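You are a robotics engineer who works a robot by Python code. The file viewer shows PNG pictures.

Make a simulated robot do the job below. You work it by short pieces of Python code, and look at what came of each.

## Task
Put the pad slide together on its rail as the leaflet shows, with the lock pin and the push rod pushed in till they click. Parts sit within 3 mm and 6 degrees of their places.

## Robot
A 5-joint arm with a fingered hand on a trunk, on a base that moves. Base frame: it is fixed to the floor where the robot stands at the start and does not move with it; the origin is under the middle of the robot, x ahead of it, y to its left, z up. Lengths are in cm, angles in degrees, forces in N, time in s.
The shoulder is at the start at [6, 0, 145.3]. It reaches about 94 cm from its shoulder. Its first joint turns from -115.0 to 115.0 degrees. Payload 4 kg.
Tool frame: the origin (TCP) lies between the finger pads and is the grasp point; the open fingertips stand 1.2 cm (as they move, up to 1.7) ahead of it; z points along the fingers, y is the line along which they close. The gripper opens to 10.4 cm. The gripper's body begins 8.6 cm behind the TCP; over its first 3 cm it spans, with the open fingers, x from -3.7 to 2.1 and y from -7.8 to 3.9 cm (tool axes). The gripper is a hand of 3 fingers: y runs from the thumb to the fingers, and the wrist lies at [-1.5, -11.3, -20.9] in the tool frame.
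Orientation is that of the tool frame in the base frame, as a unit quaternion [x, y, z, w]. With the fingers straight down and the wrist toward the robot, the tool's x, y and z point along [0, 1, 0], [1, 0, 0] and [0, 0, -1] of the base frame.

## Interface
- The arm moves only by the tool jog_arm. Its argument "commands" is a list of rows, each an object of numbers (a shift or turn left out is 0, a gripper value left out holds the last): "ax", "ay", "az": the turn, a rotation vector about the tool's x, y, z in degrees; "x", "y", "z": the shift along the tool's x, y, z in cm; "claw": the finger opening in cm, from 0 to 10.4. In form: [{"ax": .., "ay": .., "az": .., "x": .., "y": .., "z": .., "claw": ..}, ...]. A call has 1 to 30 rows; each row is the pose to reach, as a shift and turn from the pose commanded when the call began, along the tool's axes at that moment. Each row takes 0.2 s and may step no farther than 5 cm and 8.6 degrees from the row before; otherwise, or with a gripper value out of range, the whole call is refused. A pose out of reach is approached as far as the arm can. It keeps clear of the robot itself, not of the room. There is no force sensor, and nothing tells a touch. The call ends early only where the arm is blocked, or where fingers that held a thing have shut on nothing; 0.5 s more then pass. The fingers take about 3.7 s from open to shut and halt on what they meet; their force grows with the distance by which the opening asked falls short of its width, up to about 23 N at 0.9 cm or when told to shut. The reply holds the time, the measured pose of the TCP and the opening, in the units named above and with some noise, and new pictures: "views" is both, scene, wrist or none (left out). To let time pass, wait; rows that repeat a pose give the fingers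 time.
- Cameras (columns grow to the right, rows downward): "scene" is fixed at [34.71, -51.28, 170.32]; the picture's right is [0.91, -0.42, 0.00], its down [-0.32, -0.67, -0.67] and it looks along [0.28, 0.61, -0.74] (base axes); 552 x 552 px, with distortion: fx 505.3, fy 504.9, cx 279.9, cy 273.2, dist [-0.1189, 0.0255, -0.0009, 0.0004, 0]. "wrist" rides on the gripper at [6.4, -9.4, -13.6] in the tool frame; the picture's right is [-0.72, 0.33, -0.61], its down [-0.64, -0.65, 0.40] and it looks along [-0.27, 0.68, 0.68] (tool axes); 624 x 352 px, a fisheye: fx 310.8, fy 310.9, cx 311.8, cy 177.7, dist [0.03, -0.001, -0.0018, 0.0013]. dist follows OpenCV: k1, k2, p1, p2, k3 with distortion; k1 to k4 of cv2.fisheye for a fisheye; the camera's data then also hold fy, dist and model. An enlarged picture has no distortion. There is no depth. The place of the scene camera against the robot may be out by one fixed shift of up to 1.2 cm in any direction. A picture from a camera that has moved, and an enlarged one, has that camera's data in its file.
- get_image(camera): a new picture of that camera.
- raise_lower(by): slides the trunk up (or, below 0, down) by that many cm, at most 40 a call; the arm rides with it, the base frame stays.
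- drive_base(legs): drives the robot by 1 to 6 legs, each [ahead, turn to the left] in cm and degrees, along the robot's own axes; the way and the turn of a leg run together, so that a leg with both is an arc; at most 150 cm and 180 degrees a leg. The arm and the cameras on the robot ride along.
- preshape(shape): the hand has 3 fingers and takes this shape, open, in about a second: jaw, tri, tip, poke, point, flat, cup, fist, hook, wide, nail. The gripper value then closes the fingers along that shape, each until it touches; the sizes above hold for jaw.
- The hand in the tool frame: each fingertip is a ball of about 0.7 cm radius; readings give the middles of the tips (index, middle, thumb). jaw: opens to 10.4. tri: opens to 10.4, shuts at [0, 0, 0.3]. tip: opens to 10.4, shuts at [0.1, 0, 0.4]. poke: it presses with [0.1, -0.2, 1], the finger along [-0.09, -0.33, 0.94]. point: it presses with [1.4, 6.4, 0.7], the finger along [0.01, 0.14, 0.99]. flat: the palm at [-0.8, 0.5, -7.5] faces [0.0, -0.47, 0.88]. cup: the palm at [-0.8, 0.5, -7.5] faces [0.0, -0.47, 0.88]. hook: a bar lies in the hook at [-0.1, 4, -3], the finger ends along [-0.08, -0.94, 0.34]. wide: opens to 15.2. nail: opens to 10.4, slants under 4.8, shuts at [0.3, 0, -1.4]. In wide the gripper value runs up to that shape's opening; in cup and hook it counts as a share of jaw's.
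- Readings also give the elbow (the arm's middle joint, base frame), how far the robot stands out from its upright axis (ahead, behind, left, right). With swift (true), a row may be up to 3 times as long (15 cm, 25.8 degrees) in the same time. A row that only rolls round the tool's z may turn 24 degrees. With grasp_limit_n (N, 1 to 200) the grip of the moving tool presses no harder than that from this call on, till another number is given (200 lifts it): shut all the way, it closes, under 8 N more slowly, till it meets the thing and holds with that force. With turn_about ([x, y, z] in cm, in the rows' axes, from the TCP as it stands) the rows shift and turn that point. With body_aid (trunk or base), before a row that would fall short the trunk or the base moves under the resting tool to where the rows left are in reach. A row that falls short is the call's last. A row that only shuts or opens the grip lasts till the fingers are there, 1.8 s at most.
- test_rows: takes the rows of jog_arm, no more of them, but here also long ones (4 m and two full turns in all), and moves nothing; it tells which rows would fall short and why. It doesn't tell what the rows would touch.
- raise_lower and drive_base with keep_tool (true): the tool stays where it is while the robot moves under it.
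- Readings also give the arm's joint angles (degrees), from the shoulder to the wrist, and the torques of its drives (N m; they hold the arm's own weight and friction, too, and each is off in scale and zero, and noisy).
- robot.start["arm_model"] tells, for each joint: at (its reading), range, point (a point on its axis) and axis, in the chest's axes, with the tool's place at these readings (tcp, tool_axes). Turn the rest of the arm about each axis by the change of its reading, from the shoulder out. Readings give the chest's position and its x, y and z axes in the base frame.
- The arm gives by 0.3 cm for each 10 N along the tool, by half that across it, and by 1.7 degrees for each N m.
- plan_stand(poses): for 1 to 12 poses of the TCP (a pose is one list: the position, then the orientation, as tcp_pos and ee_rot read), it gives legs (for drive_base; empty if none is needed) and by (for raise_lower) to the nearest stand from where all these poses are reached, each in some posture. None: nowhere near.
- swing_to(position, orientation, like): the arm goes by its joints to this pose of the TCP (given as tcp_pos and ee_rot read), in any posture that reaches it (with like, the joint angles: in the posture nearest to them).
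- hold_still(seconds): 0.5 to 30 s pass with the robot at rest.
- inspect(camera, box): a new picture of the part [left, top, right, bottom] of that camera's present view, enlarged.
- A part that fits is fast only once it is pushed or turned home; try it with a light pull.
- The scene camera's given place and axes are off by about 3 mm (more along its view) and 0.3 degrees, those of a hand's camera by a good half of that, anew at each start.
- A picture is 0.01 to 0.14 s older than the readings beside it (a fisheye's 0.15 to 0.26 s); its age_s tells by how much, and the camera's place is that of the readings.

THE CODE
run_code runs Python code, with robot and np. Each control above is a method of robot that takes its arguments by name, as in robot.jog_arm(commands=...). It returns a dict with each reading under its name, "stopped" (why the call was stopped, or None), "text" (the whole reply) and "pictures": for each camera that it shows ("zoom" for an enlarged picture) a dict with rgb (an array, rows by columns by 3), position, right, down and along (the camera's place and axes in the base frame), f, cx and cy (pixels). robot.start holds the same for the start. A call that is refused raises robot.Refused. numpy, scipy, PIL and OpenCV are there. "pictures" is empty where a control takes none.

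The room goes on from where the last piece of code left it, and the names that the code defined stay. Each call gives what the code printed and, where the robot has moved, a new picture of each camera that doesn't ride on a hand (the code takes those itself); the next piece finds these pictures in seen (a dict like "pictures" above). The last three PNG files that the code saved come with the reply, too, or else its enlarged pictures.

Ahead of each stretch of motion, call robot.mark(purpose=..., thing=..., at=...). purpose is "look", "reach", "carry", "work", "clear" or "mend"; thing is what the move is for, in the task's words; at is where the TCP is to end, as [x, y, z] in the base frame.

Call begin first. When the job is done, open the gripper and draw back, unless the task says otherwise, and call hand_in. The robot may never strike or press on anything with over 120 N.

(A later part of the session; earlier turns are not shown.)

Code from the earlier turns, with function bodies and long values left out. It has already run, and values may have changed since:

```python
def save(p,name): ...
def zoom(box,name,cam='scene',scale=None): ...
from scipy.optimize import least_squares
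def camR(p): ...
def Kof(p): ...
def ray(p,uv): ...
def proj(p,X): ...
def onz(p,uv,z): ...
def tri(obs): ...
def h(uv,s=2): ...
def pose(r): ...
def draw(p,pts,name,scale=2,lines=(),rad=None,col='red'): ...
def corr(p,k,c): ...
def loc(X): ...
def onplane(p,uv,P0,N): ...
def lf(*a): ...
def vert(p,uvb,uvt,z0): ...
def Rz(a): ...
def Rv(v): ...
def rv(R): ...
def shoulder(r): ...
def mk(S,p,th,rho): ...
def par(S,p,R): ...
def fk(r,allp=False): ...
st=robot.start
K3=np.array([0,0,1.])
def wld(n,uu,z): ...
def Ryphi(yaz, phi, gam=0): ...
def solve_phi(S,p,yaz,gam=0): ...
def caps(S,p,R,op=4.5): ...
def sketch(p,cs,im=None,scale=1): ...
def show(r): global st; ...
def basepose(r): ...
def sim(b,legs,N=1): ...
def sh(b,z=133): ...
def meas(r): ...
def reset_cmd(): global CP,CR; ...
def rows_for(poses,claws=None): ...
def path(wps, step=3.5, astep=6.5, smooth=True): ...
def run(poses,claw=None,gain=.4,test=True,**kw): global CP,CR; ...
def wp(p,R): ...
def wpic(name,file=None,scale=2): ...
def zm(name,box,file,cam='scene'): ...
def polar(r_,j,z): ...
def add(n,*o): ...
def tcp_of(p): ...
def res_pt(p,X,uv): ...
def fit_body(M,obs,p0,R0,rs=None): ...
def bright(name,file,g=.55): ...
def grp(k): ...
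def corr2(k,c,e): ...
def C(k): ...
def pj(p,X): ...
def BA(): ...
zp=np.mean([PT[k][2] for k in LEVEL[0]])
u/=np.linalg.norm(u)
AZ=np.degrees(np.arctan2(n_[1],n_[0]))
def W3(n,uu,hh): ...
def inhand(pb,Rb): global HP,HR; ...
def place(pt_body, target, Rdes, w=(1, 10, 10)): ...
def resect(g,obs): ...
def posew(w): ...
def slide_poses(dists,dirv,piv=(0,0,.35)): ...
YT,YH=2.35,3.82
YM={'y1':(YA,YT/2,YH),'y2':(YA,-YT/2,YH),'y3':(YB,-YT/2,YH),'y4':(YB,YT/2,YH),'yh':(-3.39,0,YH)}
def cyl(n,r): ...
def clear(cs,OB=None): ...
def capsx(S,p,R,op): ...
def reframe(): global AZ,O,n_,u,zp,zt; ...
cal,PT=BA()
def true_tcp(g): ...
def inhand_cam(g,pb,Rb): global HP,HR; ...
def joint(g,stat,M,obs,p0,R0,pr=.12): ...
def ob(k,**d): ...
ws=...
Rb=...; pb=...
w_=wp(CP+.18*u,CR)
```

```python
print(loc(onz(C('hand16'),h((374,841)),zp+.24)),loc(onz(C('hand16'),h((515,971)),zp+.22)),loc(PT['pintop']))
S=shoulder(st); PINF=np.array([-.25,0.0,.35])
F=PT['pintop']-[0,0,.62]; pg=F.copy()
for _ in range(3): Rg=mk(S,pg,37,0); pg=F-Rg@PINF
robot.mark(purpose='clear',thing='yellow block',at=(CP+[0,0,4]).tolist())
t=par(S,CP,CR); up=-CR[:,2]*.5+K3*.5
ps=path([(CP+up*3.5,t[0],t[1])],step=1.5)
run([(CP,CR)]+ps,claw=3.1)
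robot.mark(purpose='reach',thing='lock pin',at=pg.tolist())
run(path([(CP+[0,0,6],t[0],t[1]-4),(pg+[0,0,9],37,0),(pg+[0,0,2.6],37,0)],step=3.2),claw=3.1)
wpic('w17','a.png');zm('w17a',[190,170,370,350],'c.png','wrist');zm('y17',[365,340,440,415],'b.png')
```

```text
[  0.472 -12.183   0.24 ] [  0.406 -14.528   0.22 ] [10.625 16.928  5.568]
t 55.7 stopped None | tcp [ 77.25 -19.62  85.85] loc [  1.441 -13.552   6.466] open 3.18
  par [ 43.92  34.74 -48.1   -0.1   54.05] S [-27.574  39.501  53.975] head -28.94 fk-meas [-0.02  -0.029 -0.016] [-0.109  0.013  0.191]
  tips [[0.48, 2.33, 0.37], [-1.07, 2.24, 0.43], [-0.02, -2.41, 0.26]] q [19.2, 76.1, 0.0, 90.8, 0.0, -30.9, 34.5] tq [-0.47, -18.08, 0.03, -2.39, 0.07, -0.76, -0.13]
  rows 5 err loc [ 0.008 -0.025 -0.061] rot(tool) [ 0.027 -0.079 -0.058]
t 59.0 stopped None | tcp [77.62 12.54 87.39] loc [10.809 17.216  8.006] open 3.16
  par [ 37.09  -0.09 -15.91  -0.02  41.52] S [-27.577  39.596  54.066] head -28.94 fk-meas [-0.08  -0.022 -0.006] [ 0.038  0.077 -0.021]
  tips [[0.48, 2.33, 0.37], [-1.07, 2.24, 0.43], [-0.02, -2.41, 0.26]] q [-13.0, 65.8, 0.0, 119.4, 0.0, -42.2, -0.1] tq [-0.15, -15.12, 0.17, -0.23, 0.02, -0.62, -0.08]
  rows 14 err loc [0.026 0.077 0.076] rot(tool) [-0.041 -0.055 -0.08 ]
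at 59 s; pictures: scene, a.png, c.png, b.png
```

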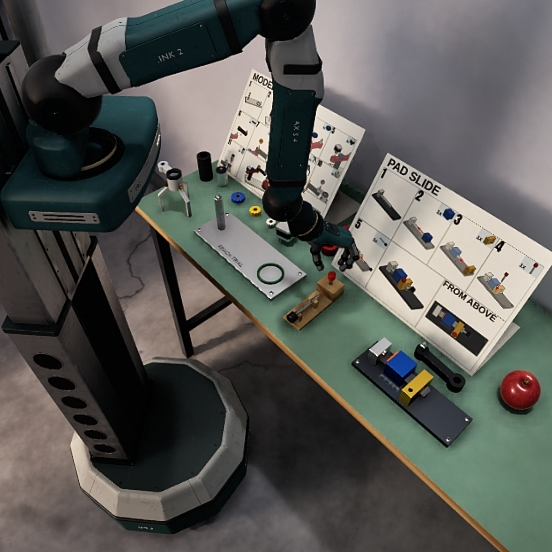

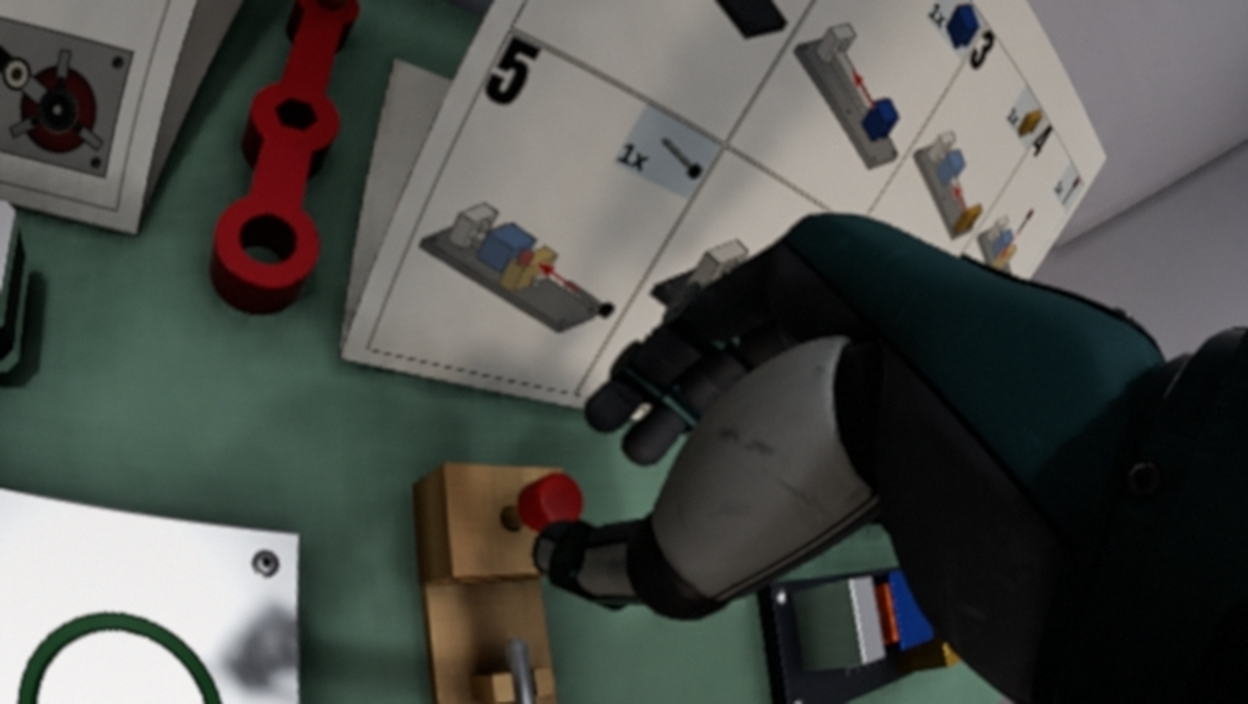

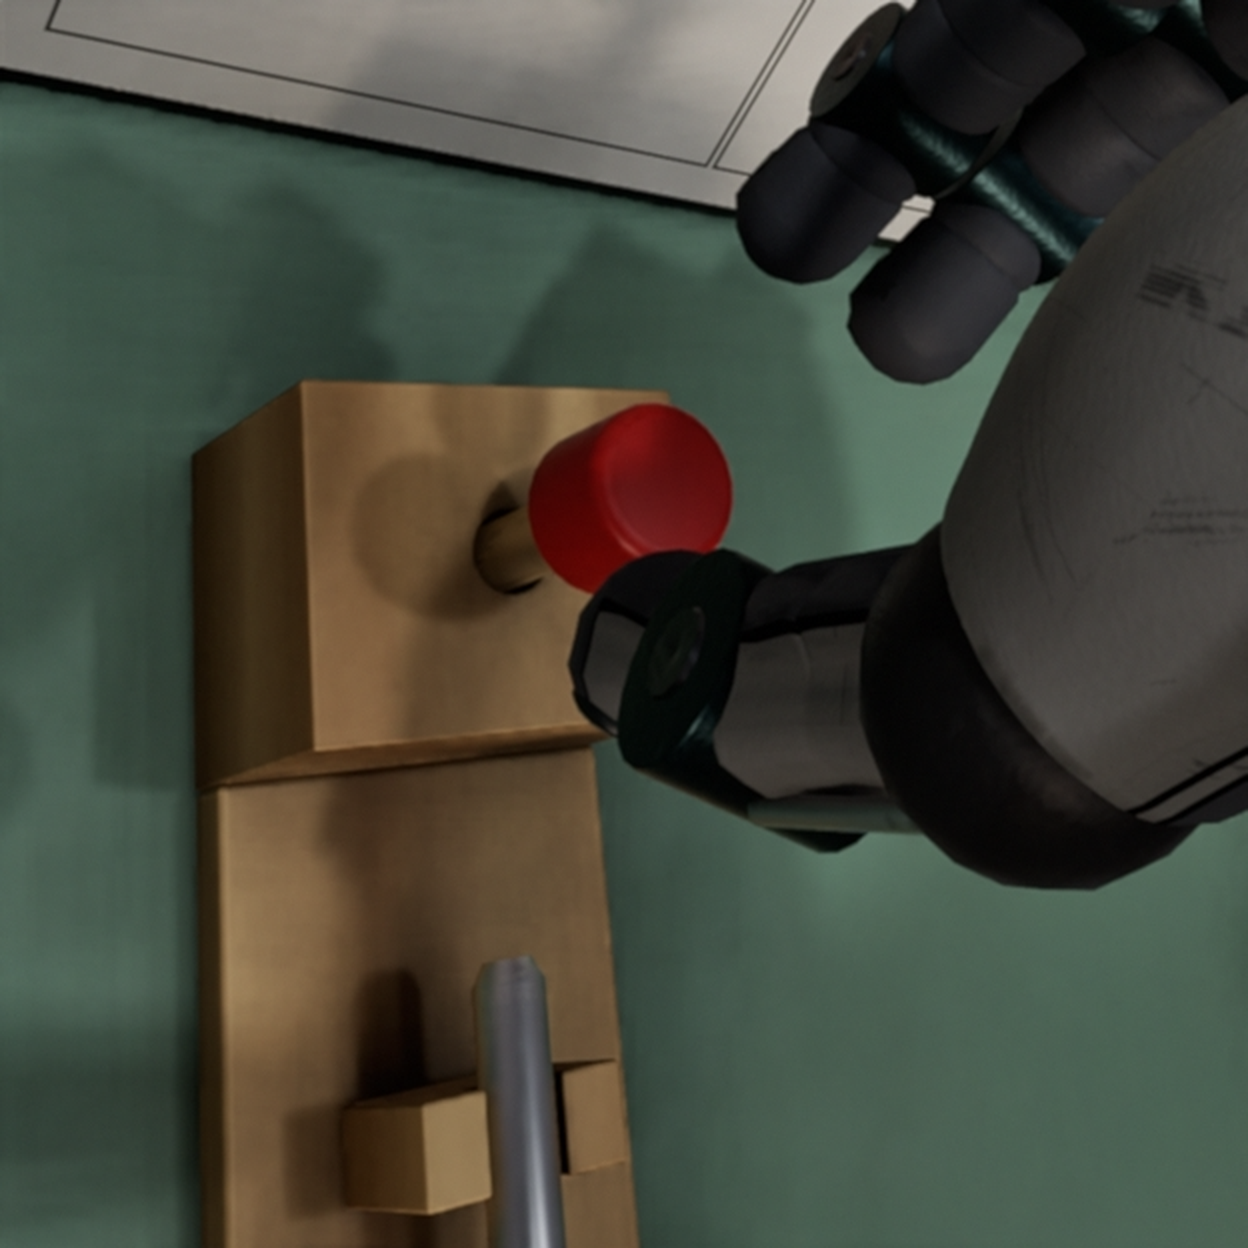

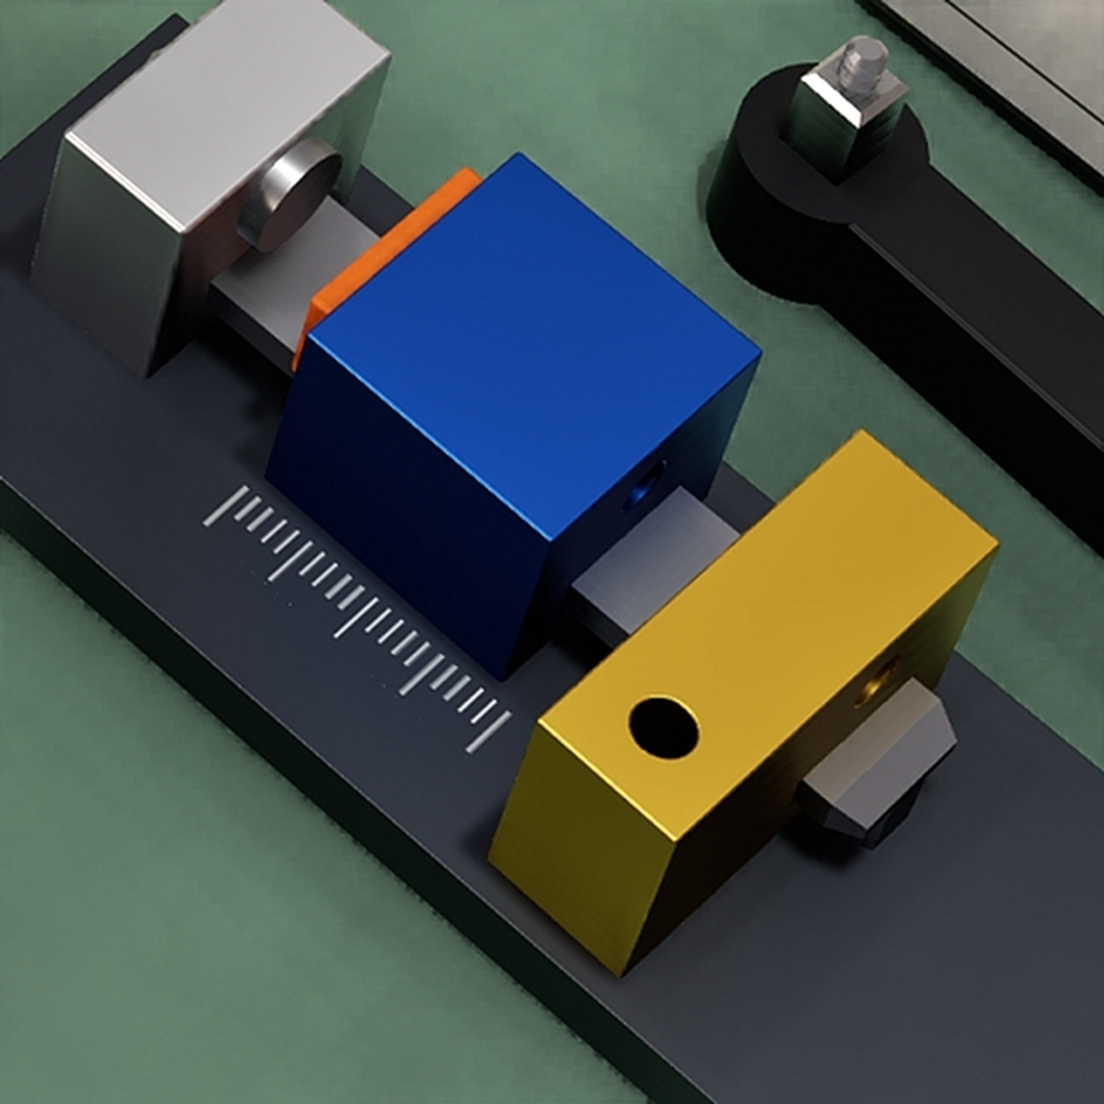

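```python
oy=[(C('y17'),k,uv) for k,uv in dict(y1=(538,720),y2=(676,842),y3=(999,544),y4=(861,429),y1b=(488,859),y2b=(622,978),yh=(665,727)).items()]
def fit_onrail(M,obs,u0):
    def f(x):
        R=Rz(AZ)@Rv(x[3:]); p=W3(*x[:3]); r=[]
        for c,k,uv in obs: r+=res_pt(c,p+R@np.array(M[k]),uv)
        return r+[loc(p+R@[0,0,1.44])[2]-1.61]
    s=least_squares(f,[5,u0,.17,0,0,0]); print(s.x,np.abs(s.fun).max()); return W3(*s.x[:3]),Rz(AZ)@Rv(s.x[3:])
pYr,RYr=fit_onrail(YM,oy,-13.4); print('hole top',loc(pYr+RYr@YM['yh']),'bottom',loc(pYr+RYr@[-3.39,0,0]),'plate',loc(PT['hole']))
resect('w17',ob('w17a',wb1=(313,750),wb3=(667,391),pintop=(672,485),f0=(428,1214),f1=(422,1103),f5=(563,1071),f6=(616,1060)))
Pt,Rt=true_tcp('w17'); print(loc(Pt),loc(CP),'pin top in tool',Rt.T@(PT['pintop']-Pt))
zm('hand17',[300,235,370,305],'b.png'); tp=np.array(st['fingertips']); draw(C('hand17'),Pt+tp@Rt.T,'b.png',rad=.7); draw(C('w17a'),Pt+tp@Rt.T,'c.png',rad=.7)
```

```text
[  4.979 -13.342   0.171  -0.113  -0.037  -0.842] 0.027079283708093736
hole top [  1.587 -13.285   3.989] bottom [  1.589 -13.292   0.169] plate [  1.617 -13.382  -0.004]
resect [ 0.02   0.097  0.083 -0.4    0.285  0.06 ] 0.06765020895224791
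[10.583 17.35   8.198] [10.768 17.17   7.928] pin top in tool [-0.311  0.266  2.632]
at 59 s; pictures: b.png, c.png
```

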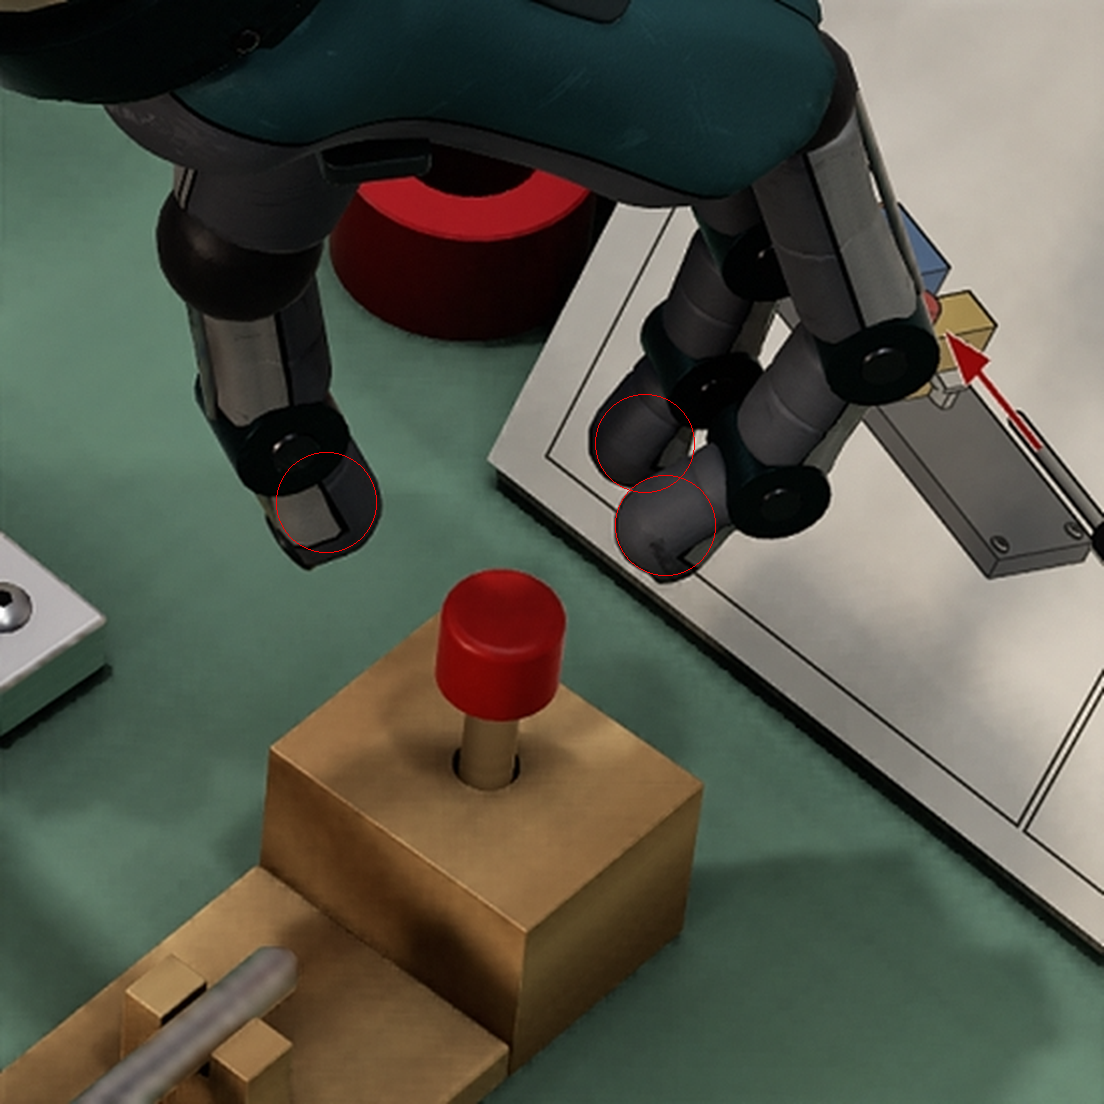

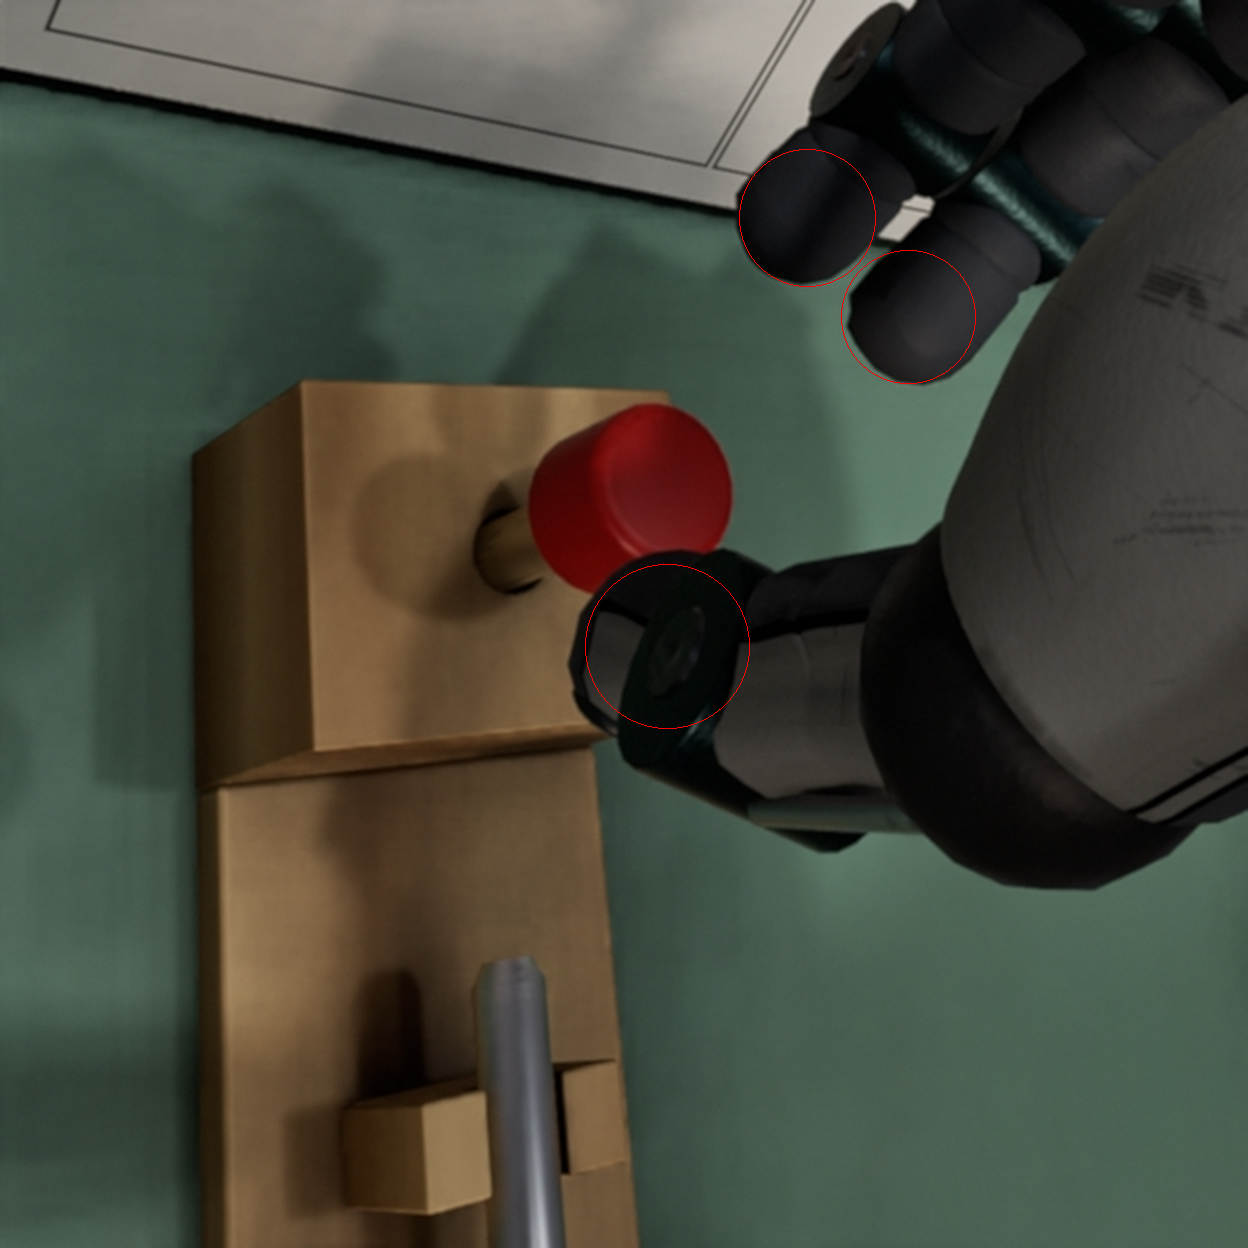

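```python
pg=CP+Rt@np.array([-.09,.30,2.85])
robot.mark(purpose='reach',thing='lock pin',at=pg.tolist())
ps=path([(pg+[0,0,1.8],37,0),(pg,37,0)],step=1.1)
run(ps+[ps[-1]],claw=[None]*len(ps)+[0],grasp_limit_n=16)
wpic('w18');zm('w18a',[210,170,370,330],'c.png','wrist');zm('hand18',[300,245,365,310],'b.png')
```

```text
t 61.7 stopped None | tcp [77.76 12.21 84.59] loc [10.85  16.86   5.206] open 0.94
  par [ 37.18  -0.31 -16.29   0.06  43.41] S [-27.568  39.593  54.055] head -28.94 fk-meas [ 0.085 -0.034 -0.021] [-0.012  0.088 -0.002]
  tips [[0.59, 1.09, 0.44], [-1.05, 0.89, 0.38], [-0.01, -1.46, 0.32]] q [-12.7, 70.7, 0.0, 115.2, 0.0, -43.0, -0.3] tq [-0.61, -15.27, 0.2, -0.1, -0.01, -0.73, -0.1]
  rows 5 err loc [-0.083 -0.072  0.091] rot(tool) [-0.134 -0.19  -0.138]
at 62 s; pictures: scene, c.png, b.png
```

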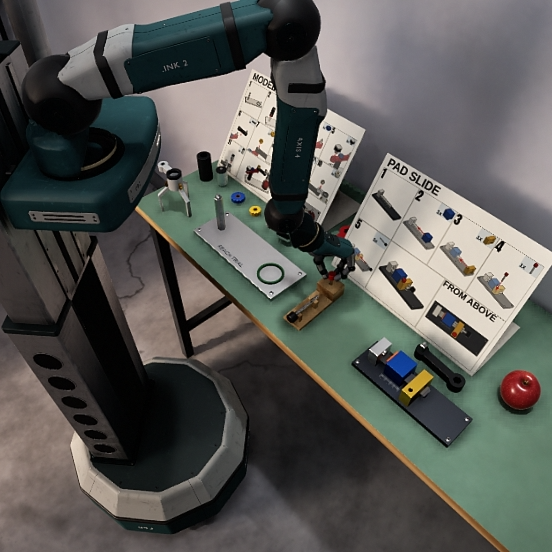

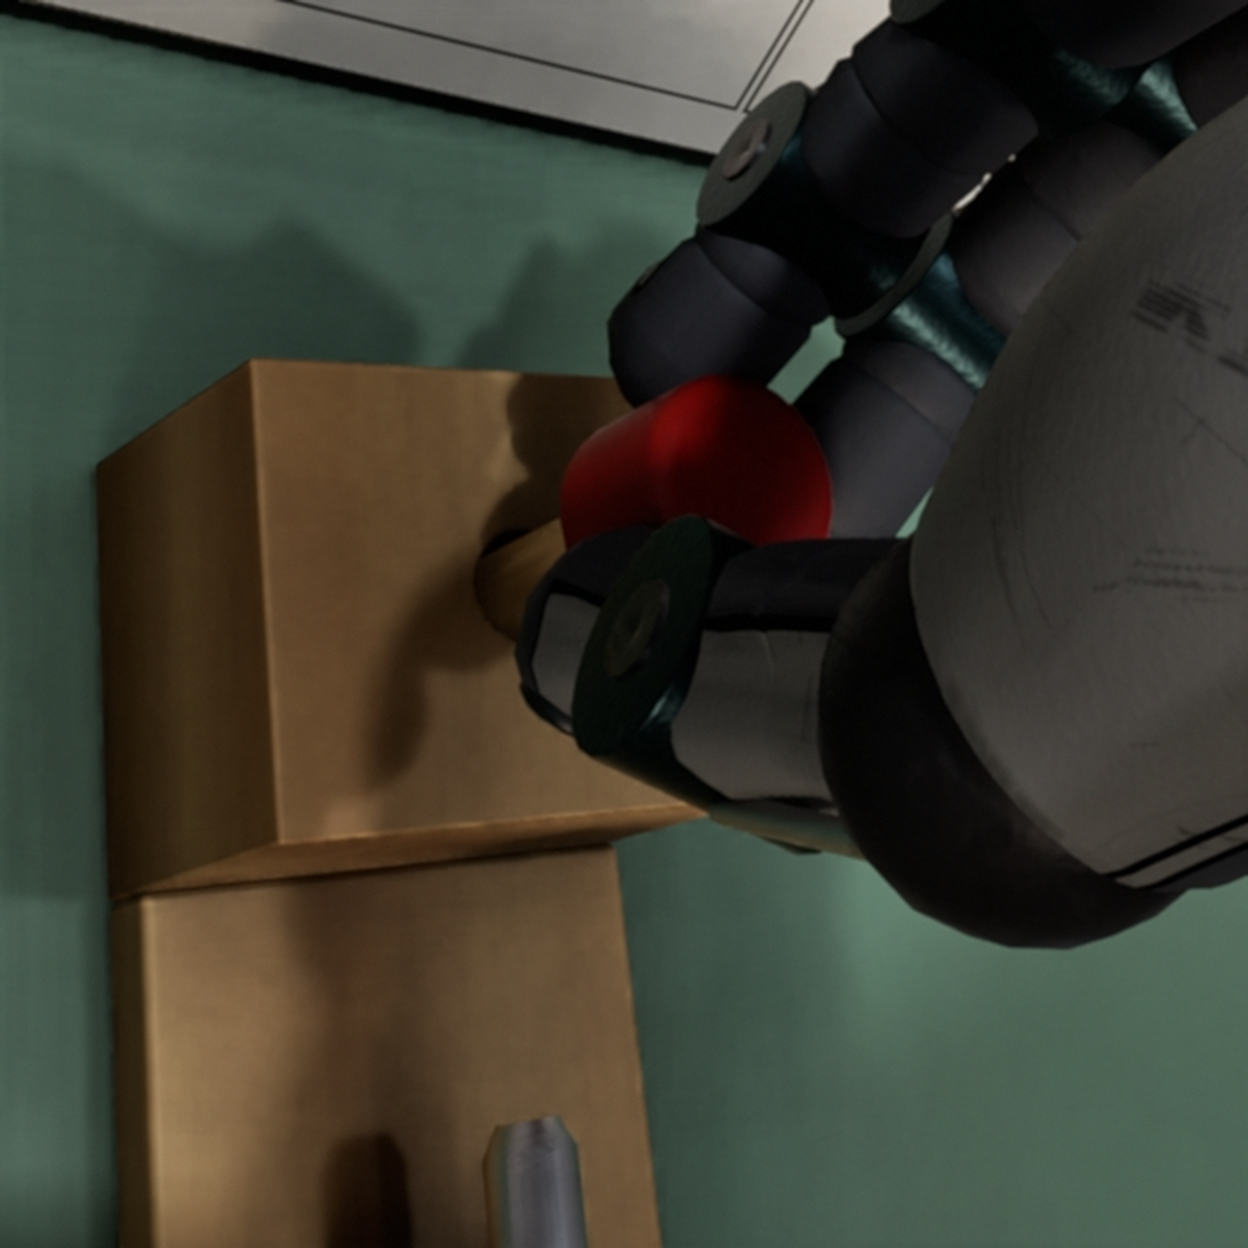

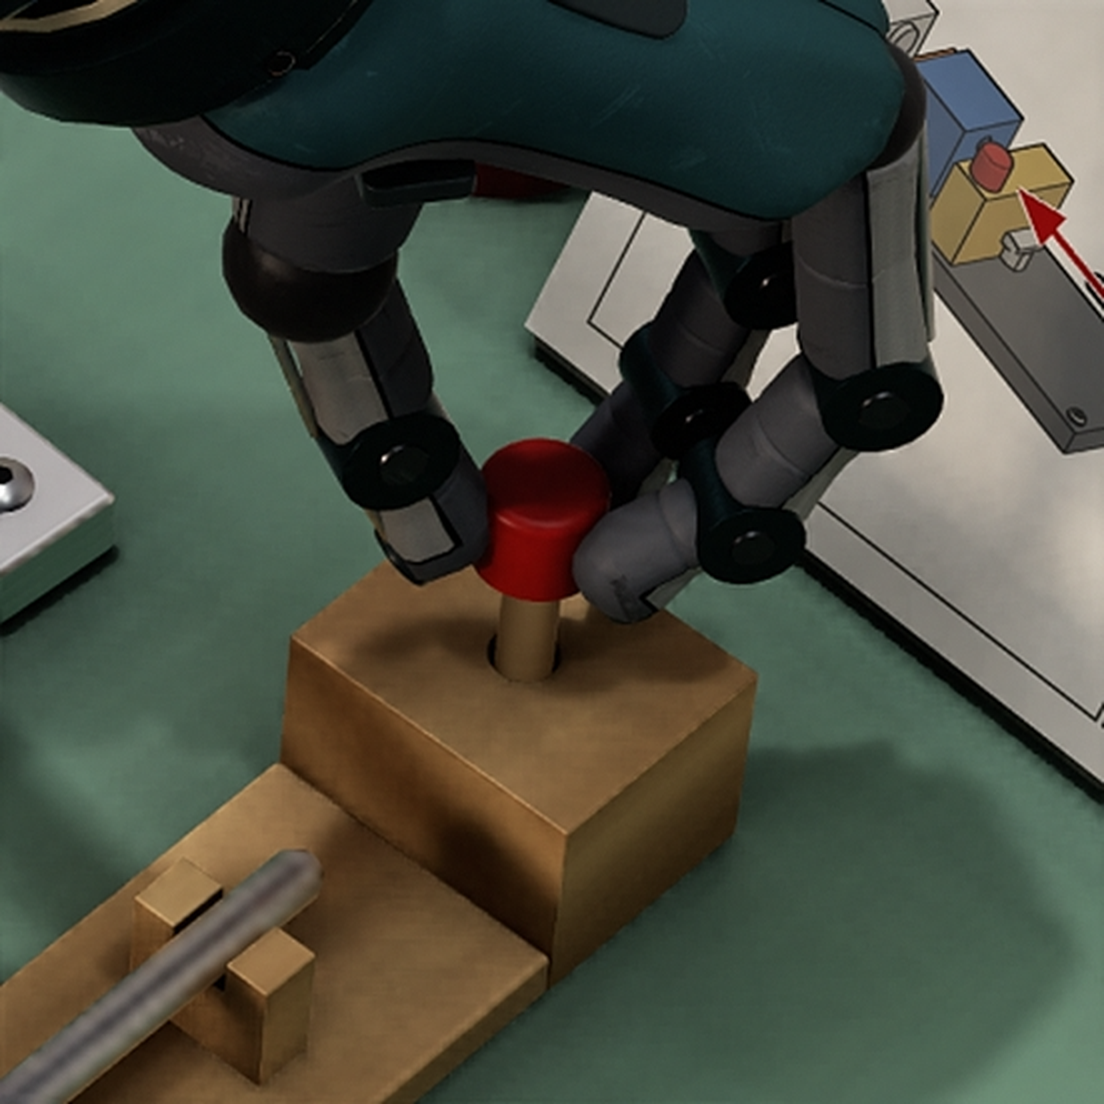

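```python
HOLE=pYr+RYr@YM['yh']; S=shoulder(st); pin_t=CR.T@(PT['pintop']-CP); print(pin_t)
F=HOLE+[0,0,6.4+1.3]; ph_=F.copy()
for _ in range(3): Rg=mk(S,ph_,37,0); ph_=F-Rg@pin_t
robot.mark(purpose='carry',thing='lock pin',at=ph_.tolist())
p0=CP.copy(); ps1=[posew((p0+[0,0,z],37,0)) for z in (.5,1.4,2.5,3.8)]
sv=(CP,CR); CP,CR=ps1[-1]; ps2=path([(p0+[0,0,9.5],37,0),(ph_+[0,0,4],37,0),(ph_,37,0)],step=2.8); CP,CR=sv
run(ps1+ps2[:-1]+[posew((ph_+[0,0,.3],37,0)),ps2[-1]])
wpic('w19');zm('w19a',[170,180,340,350],'c.png','wrist');zm('hand19',[375,345,445,415],'b.png')
```

```text
[-0.124 -0.273 -0.453]
t 66.2 stopped None | tcp [ 77.49 -19.34  90.63] loc [  1.75  -13.351  11.246] open 0.88
  par [ 37.04   0.17 -46.18   0.01  53.8 ] S [-27.58   39.586  54.065] head -28.94 fk-meas [-0.036 -0.112 -0.024] [-0.075  0.145  0.143]
  tips [[0.72, 1.13, 0.35], [-1.05, 0.89, 0.38], [-0.01, -1.46, 0.32]] q [17.3, 67.2, 0.0, 91.3, 0.0, -15.5, -0.1] tq [-0.42, -18.24, -0.06, -3.35, 0.04, -0.77, -0.14]
  rows 20 err loc [-0.093  0.089 -0.027] rot(tool) [-0.015  0.017  0.05 ]
at 66 s; pictures: scene, c.png, b.png
```

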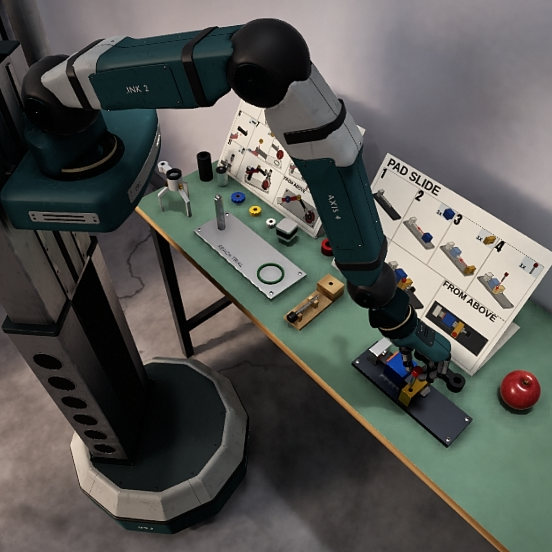

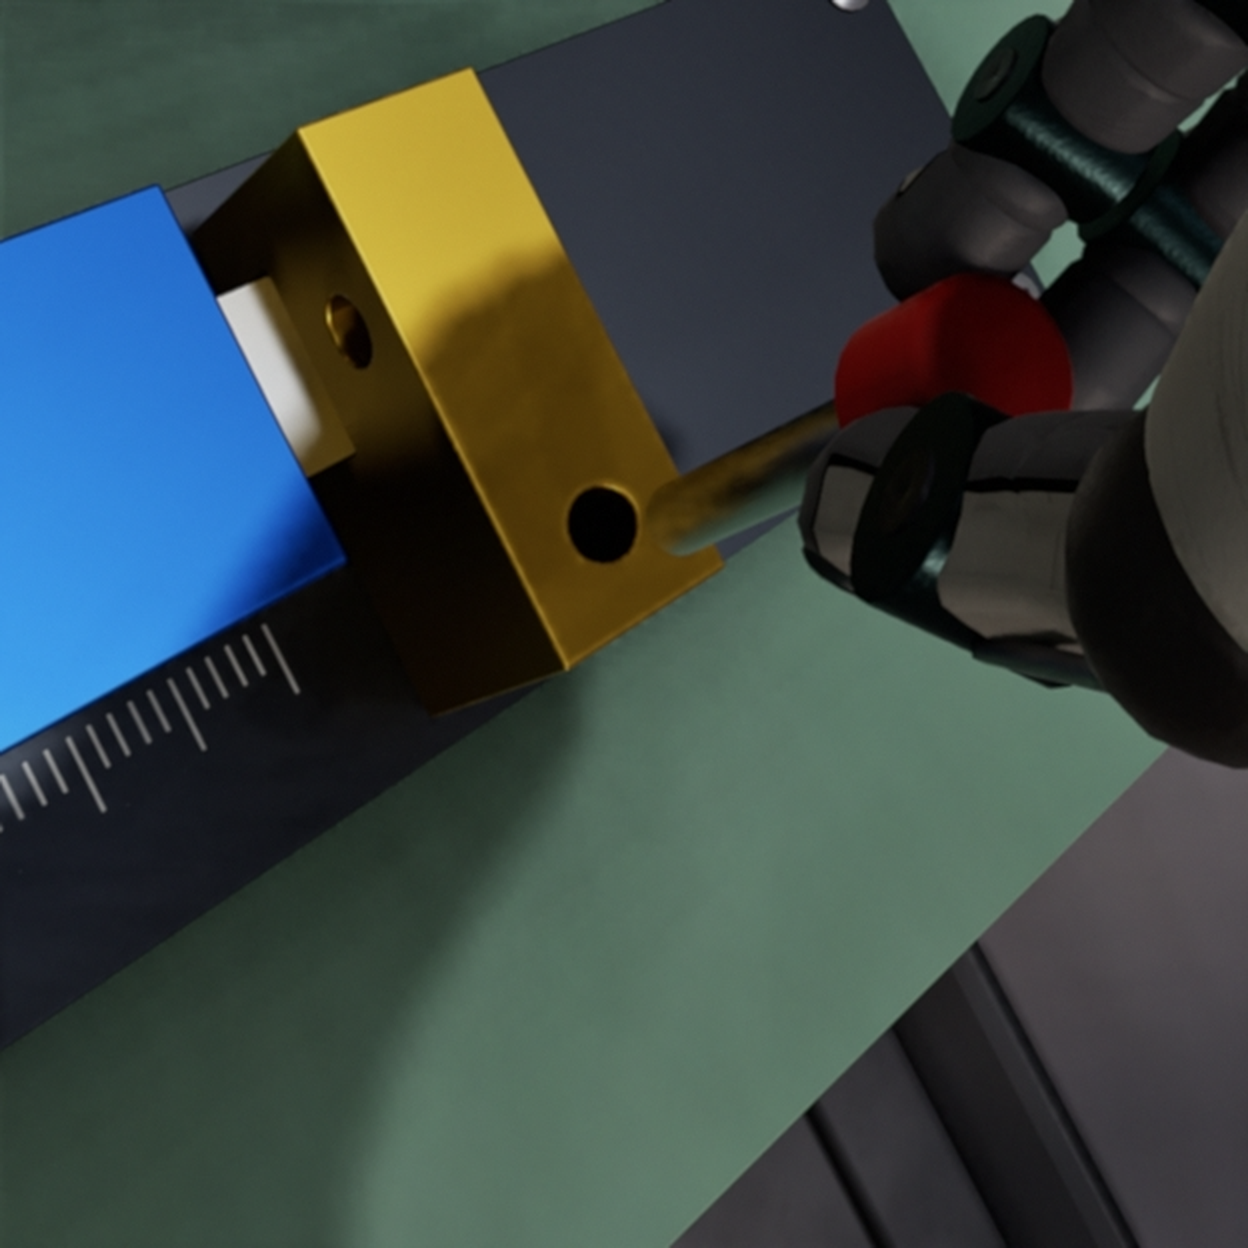

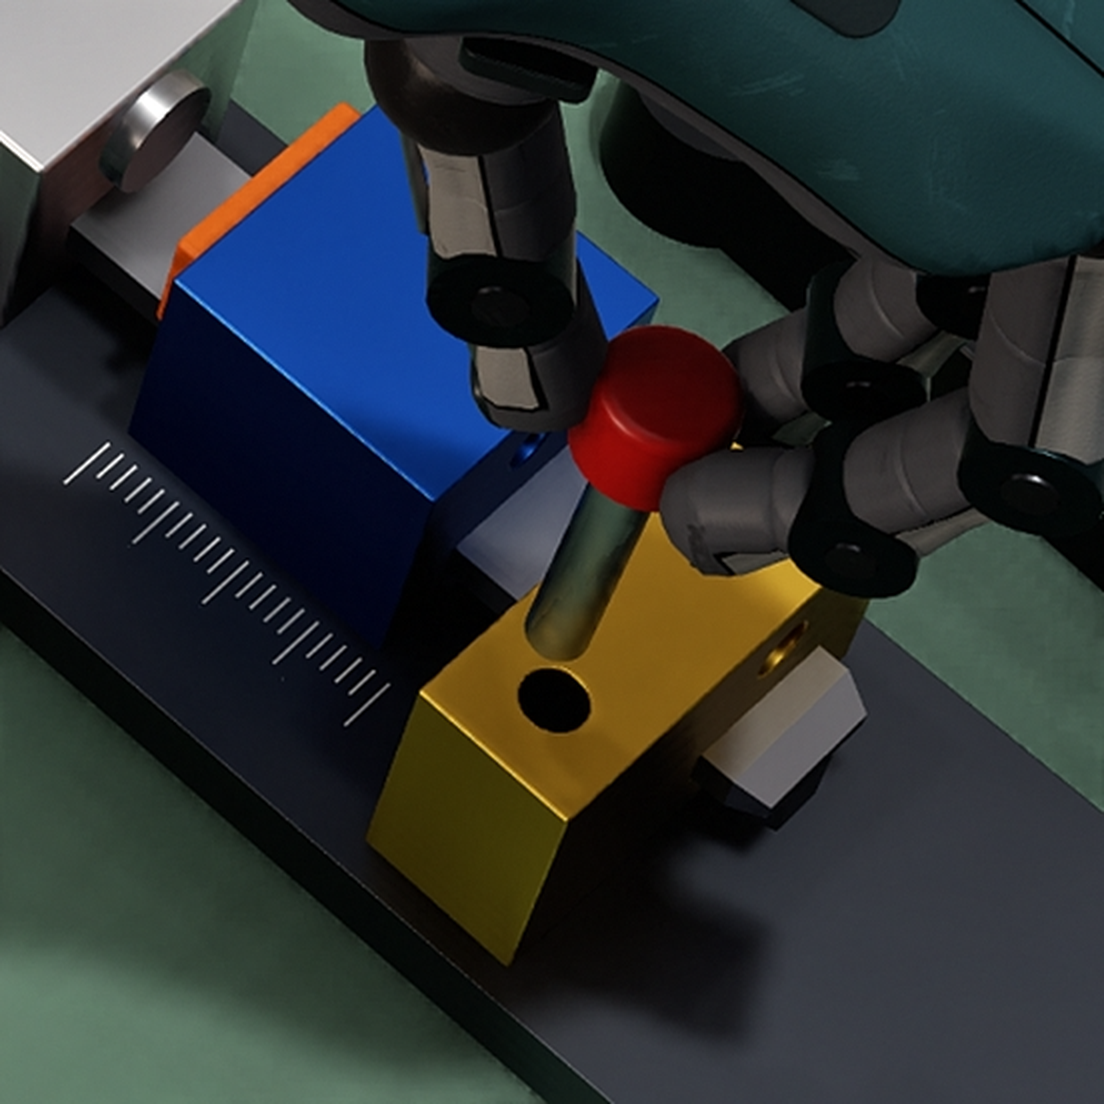

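```python
zm('w19b',[230,215,320,305],'c.png','wrist');bright('w19b','c.png',.7);zm('hand19b',[398,360,433,395],'b.png');bright('hand19b','b.png',.7)
```

```text
at 66 s; pictures: c.png, b.png
```

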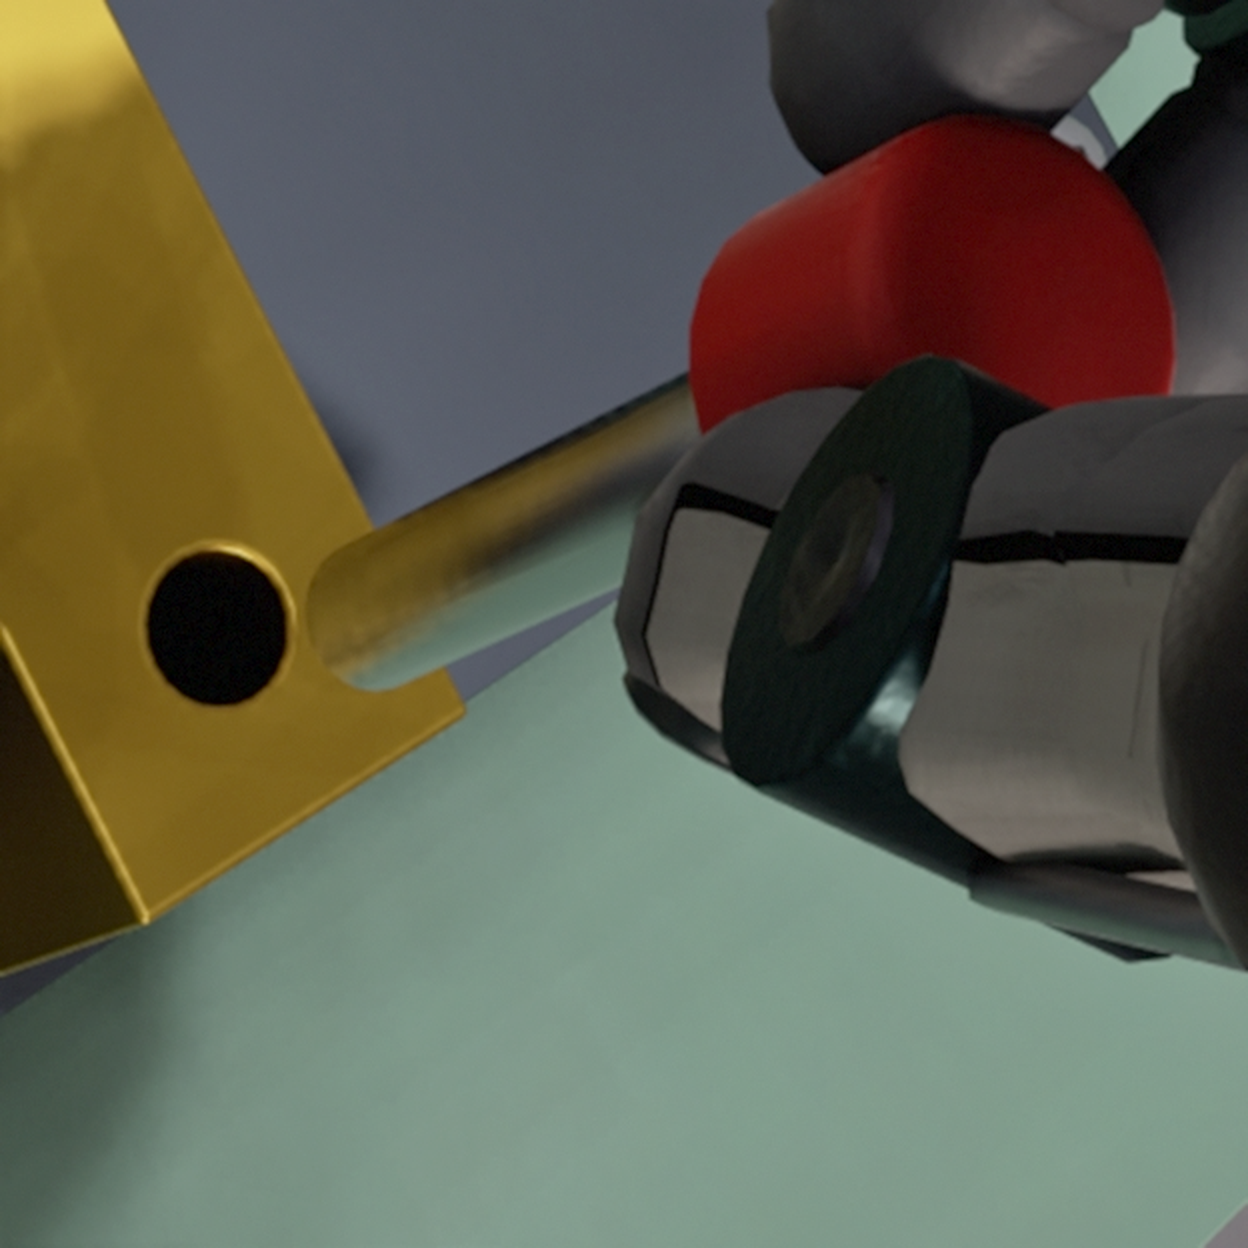

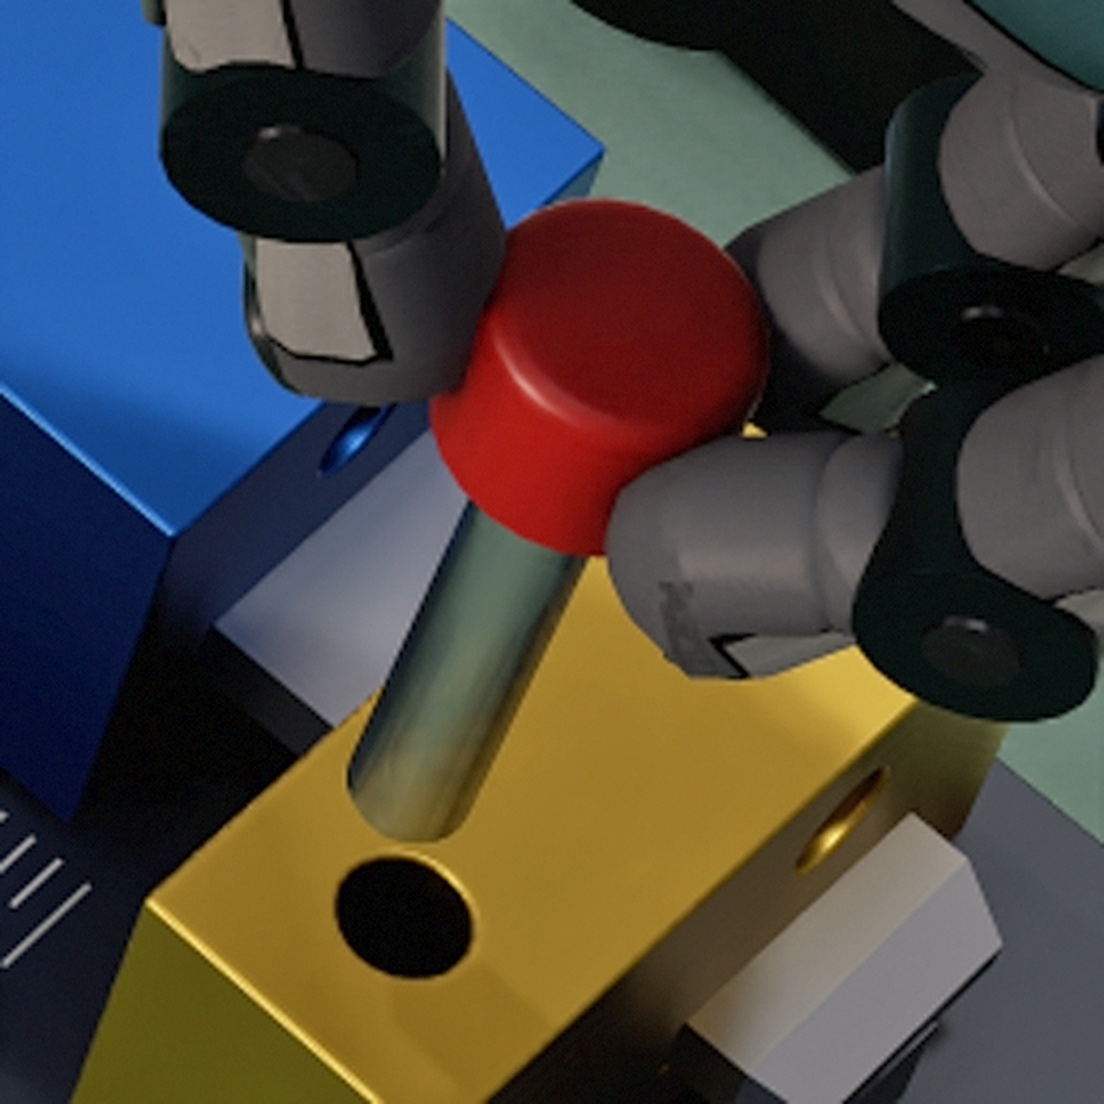

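```python
def YP(n): return pYr+RYr@np.array(YM[n])
resect('w19',[('w19a',YP(n),uv) for n,uv in dict(y4=(298,129),y3=(473,66),y2=(725,566),y1=(567,671),yh=(602,523),y1b=(434,715)).items()]+ob('w19a',sc4i=(264,625),sc4o=(298,693)))
def fit_cyl(edges,A0,d0,pts=()):
    d0=np.array(d0,float); e1=np.cross(d0,[.3,.5,.81] if abs(d0[2])<.9 else [1,0,0]); e1/=np.linalg.norm(e1); e2=np.cross(d0,e1)
    rs=[(ray(C(k),h(uv)),r) for k,uv,r in edges]
    def g(x): d=d0+x[2]*e1+x[3]*e2; return A0+x[0]*e1+x[1]*e2,d/np.linalg.norm(d)
    def f(x):
        A,d=g(x); out=[]
        for (o,v),r in rs:
            m=np.cross(v,d); m/=np.linalg.norm(m); out.append((A-o)@m-r*(1+x[4]))
        return out+[x[4]*.2]
    s=least_squares(f,np.zeros(5)); print('cyl res',s.fun.round(3),'rscale',1+s.x[4]); return g(s.x)
def along(k,uv,A,d):
    o,v=ray(C(k),h(uv)); t=np.linalg.lstsq(np.array([d,-v]).T,o-A,rcond=None)[0]; return A+d*t[0]
def sgn(k,uv1,uv2,d):
    # sign of r for uv1's side
    o,v=ray(C(k),h(uv1)); _,v2=ray(C(k),h(uv2)); return np.sign(v2@np.cross(v,d))
def sides(k,L1,L2,r,d): s=sgn(k,L1[0],L2[0],d); return [(k,x,s*r) for x in L1]+[(k,x,-s*r) for x in L2]
ed=sides('hand19b',[(468,501),(350,764)],[(587,558),(466,814)],.4,K3)+sides('w19b',[(688,372),(376,528)],[(618,587),(445,667)],.4,K3)
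ed+=[('hand19b',(628,316),0),('w19b',(828,175),np.sign(ed[4][2])*.905)]
A,d=fit_cyl(ed,HOLE+[0,0,2],K3); tipS=along('hand19b',(409,786),A,d); tipW=along('w19b',(368,616),A,d); top=along('hand19b',(628,316),A,d)
print('shoulder of tip',loc(tipS),loc(tipW),'top',loc(top),'tilt',np.degrees(Rz(-AZ)@d)[:2])
Hh,e=tri([(C('hand19b'),h((405,915))),(C('w19b'),h((218,627)))]); print(loc(Hh),e,loc(HOLE))
```

```text
resect [-0.035 -0.022 -0.03   0.284 -0.068 -0.014] 0.04313653283622334
cyl res [ 0.    -0.012  0.007  0.008 -0.003  0.011 -0.002 -0.009 -0.004  0.003 -0.002] rscale 0.98756234511988
shoulder of tip [  1.34  -13.096   5.759] [  1.34  -13.097   5.79 ] top [  1.425 -13.271  11.609] tilt [ 0.831 -1.709]
[  1.617 -13.27    3.993] [0.01, 0.01] [  1.587 -13.285   3.989]
at 66 s; pictures: none, as the robot has not moved
```

```python
def hold_axis(tip,d):
    global HT,HD; HT=CR.T@(tip-CP); HD=CR.T@d
def place_axis(target,dirv,x0=None):
    S=shoulder(st); t=par(S,CP,CR)[:2] if x0 is None else x0
    def f(x):
        R=mk(S,x[:3],x[3],x[4]); return np.r_[x[:3]+R@HT-target,50*(R@HD-dirv)]
    s=least_squares(f,np.r_[target-CR@HT,t[0],t[1]]); assert np.abs(s.fun).max()<.02,s.fun; return (s.x[:3],s.x[3],s.x[4])
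hold_axis((tipS+tipW)/2,d); HOLE=.7*Hh+.3*HOLE
w_=place_axis(HOLE+[0,0,.6],K3); print(w_)
robot.mark(purpose='carry',thing='lock pin',at=w_[0].tolist())
run([posew(place_axis(HOLE+[0,0,z],K3)) for z in (1.3,.8,.63,.6)],gain=0)
wpic('w20');zm('w20a',[170,170,340,340],'a.png','wrist');zm('w20b',[230,215,320,305],'c.png','wrist');bright('w20b','c.png',.7);zm('hand20b',[398,360,433,395],'b.png');bright('hand20b','b.png',.7)
```

```text
(array([ 77.733, -19.369,  89.44 ]), np.float64(38.906236916257264), np.float64(-0.07414847179812845))
t 67.2 stopped None | tcp [ 77.68 -19.5   89.43] loc [  1.887 -13.557  10.046] open 0.75
  par [ 38.57   0.12 -46.23   0.2   54.16] S [-27.58   39.586  54.066] head -28.94 fk-meas [-0.024  0.012  0.055] [-0.127  0.095 -0.025]
  tips [[0.56, 1.05, 0.5], [-1.19, 0.91, 0.33], [-0.01, -1.46, 0.32]] q [17.2, 69.1, 0.0, 90.7, 0.0, -18.4, 0.1] tq [-0.77, -18.24, 0.09, -3.31, 0.08, -0.63, -0.07]
  rows 4 err loc [-0.094 -0.105 -0.024] rot(tool) [0.316 0.105 0.279]
at 67 s; pictures: scene, a.png, c.png, b.png
```

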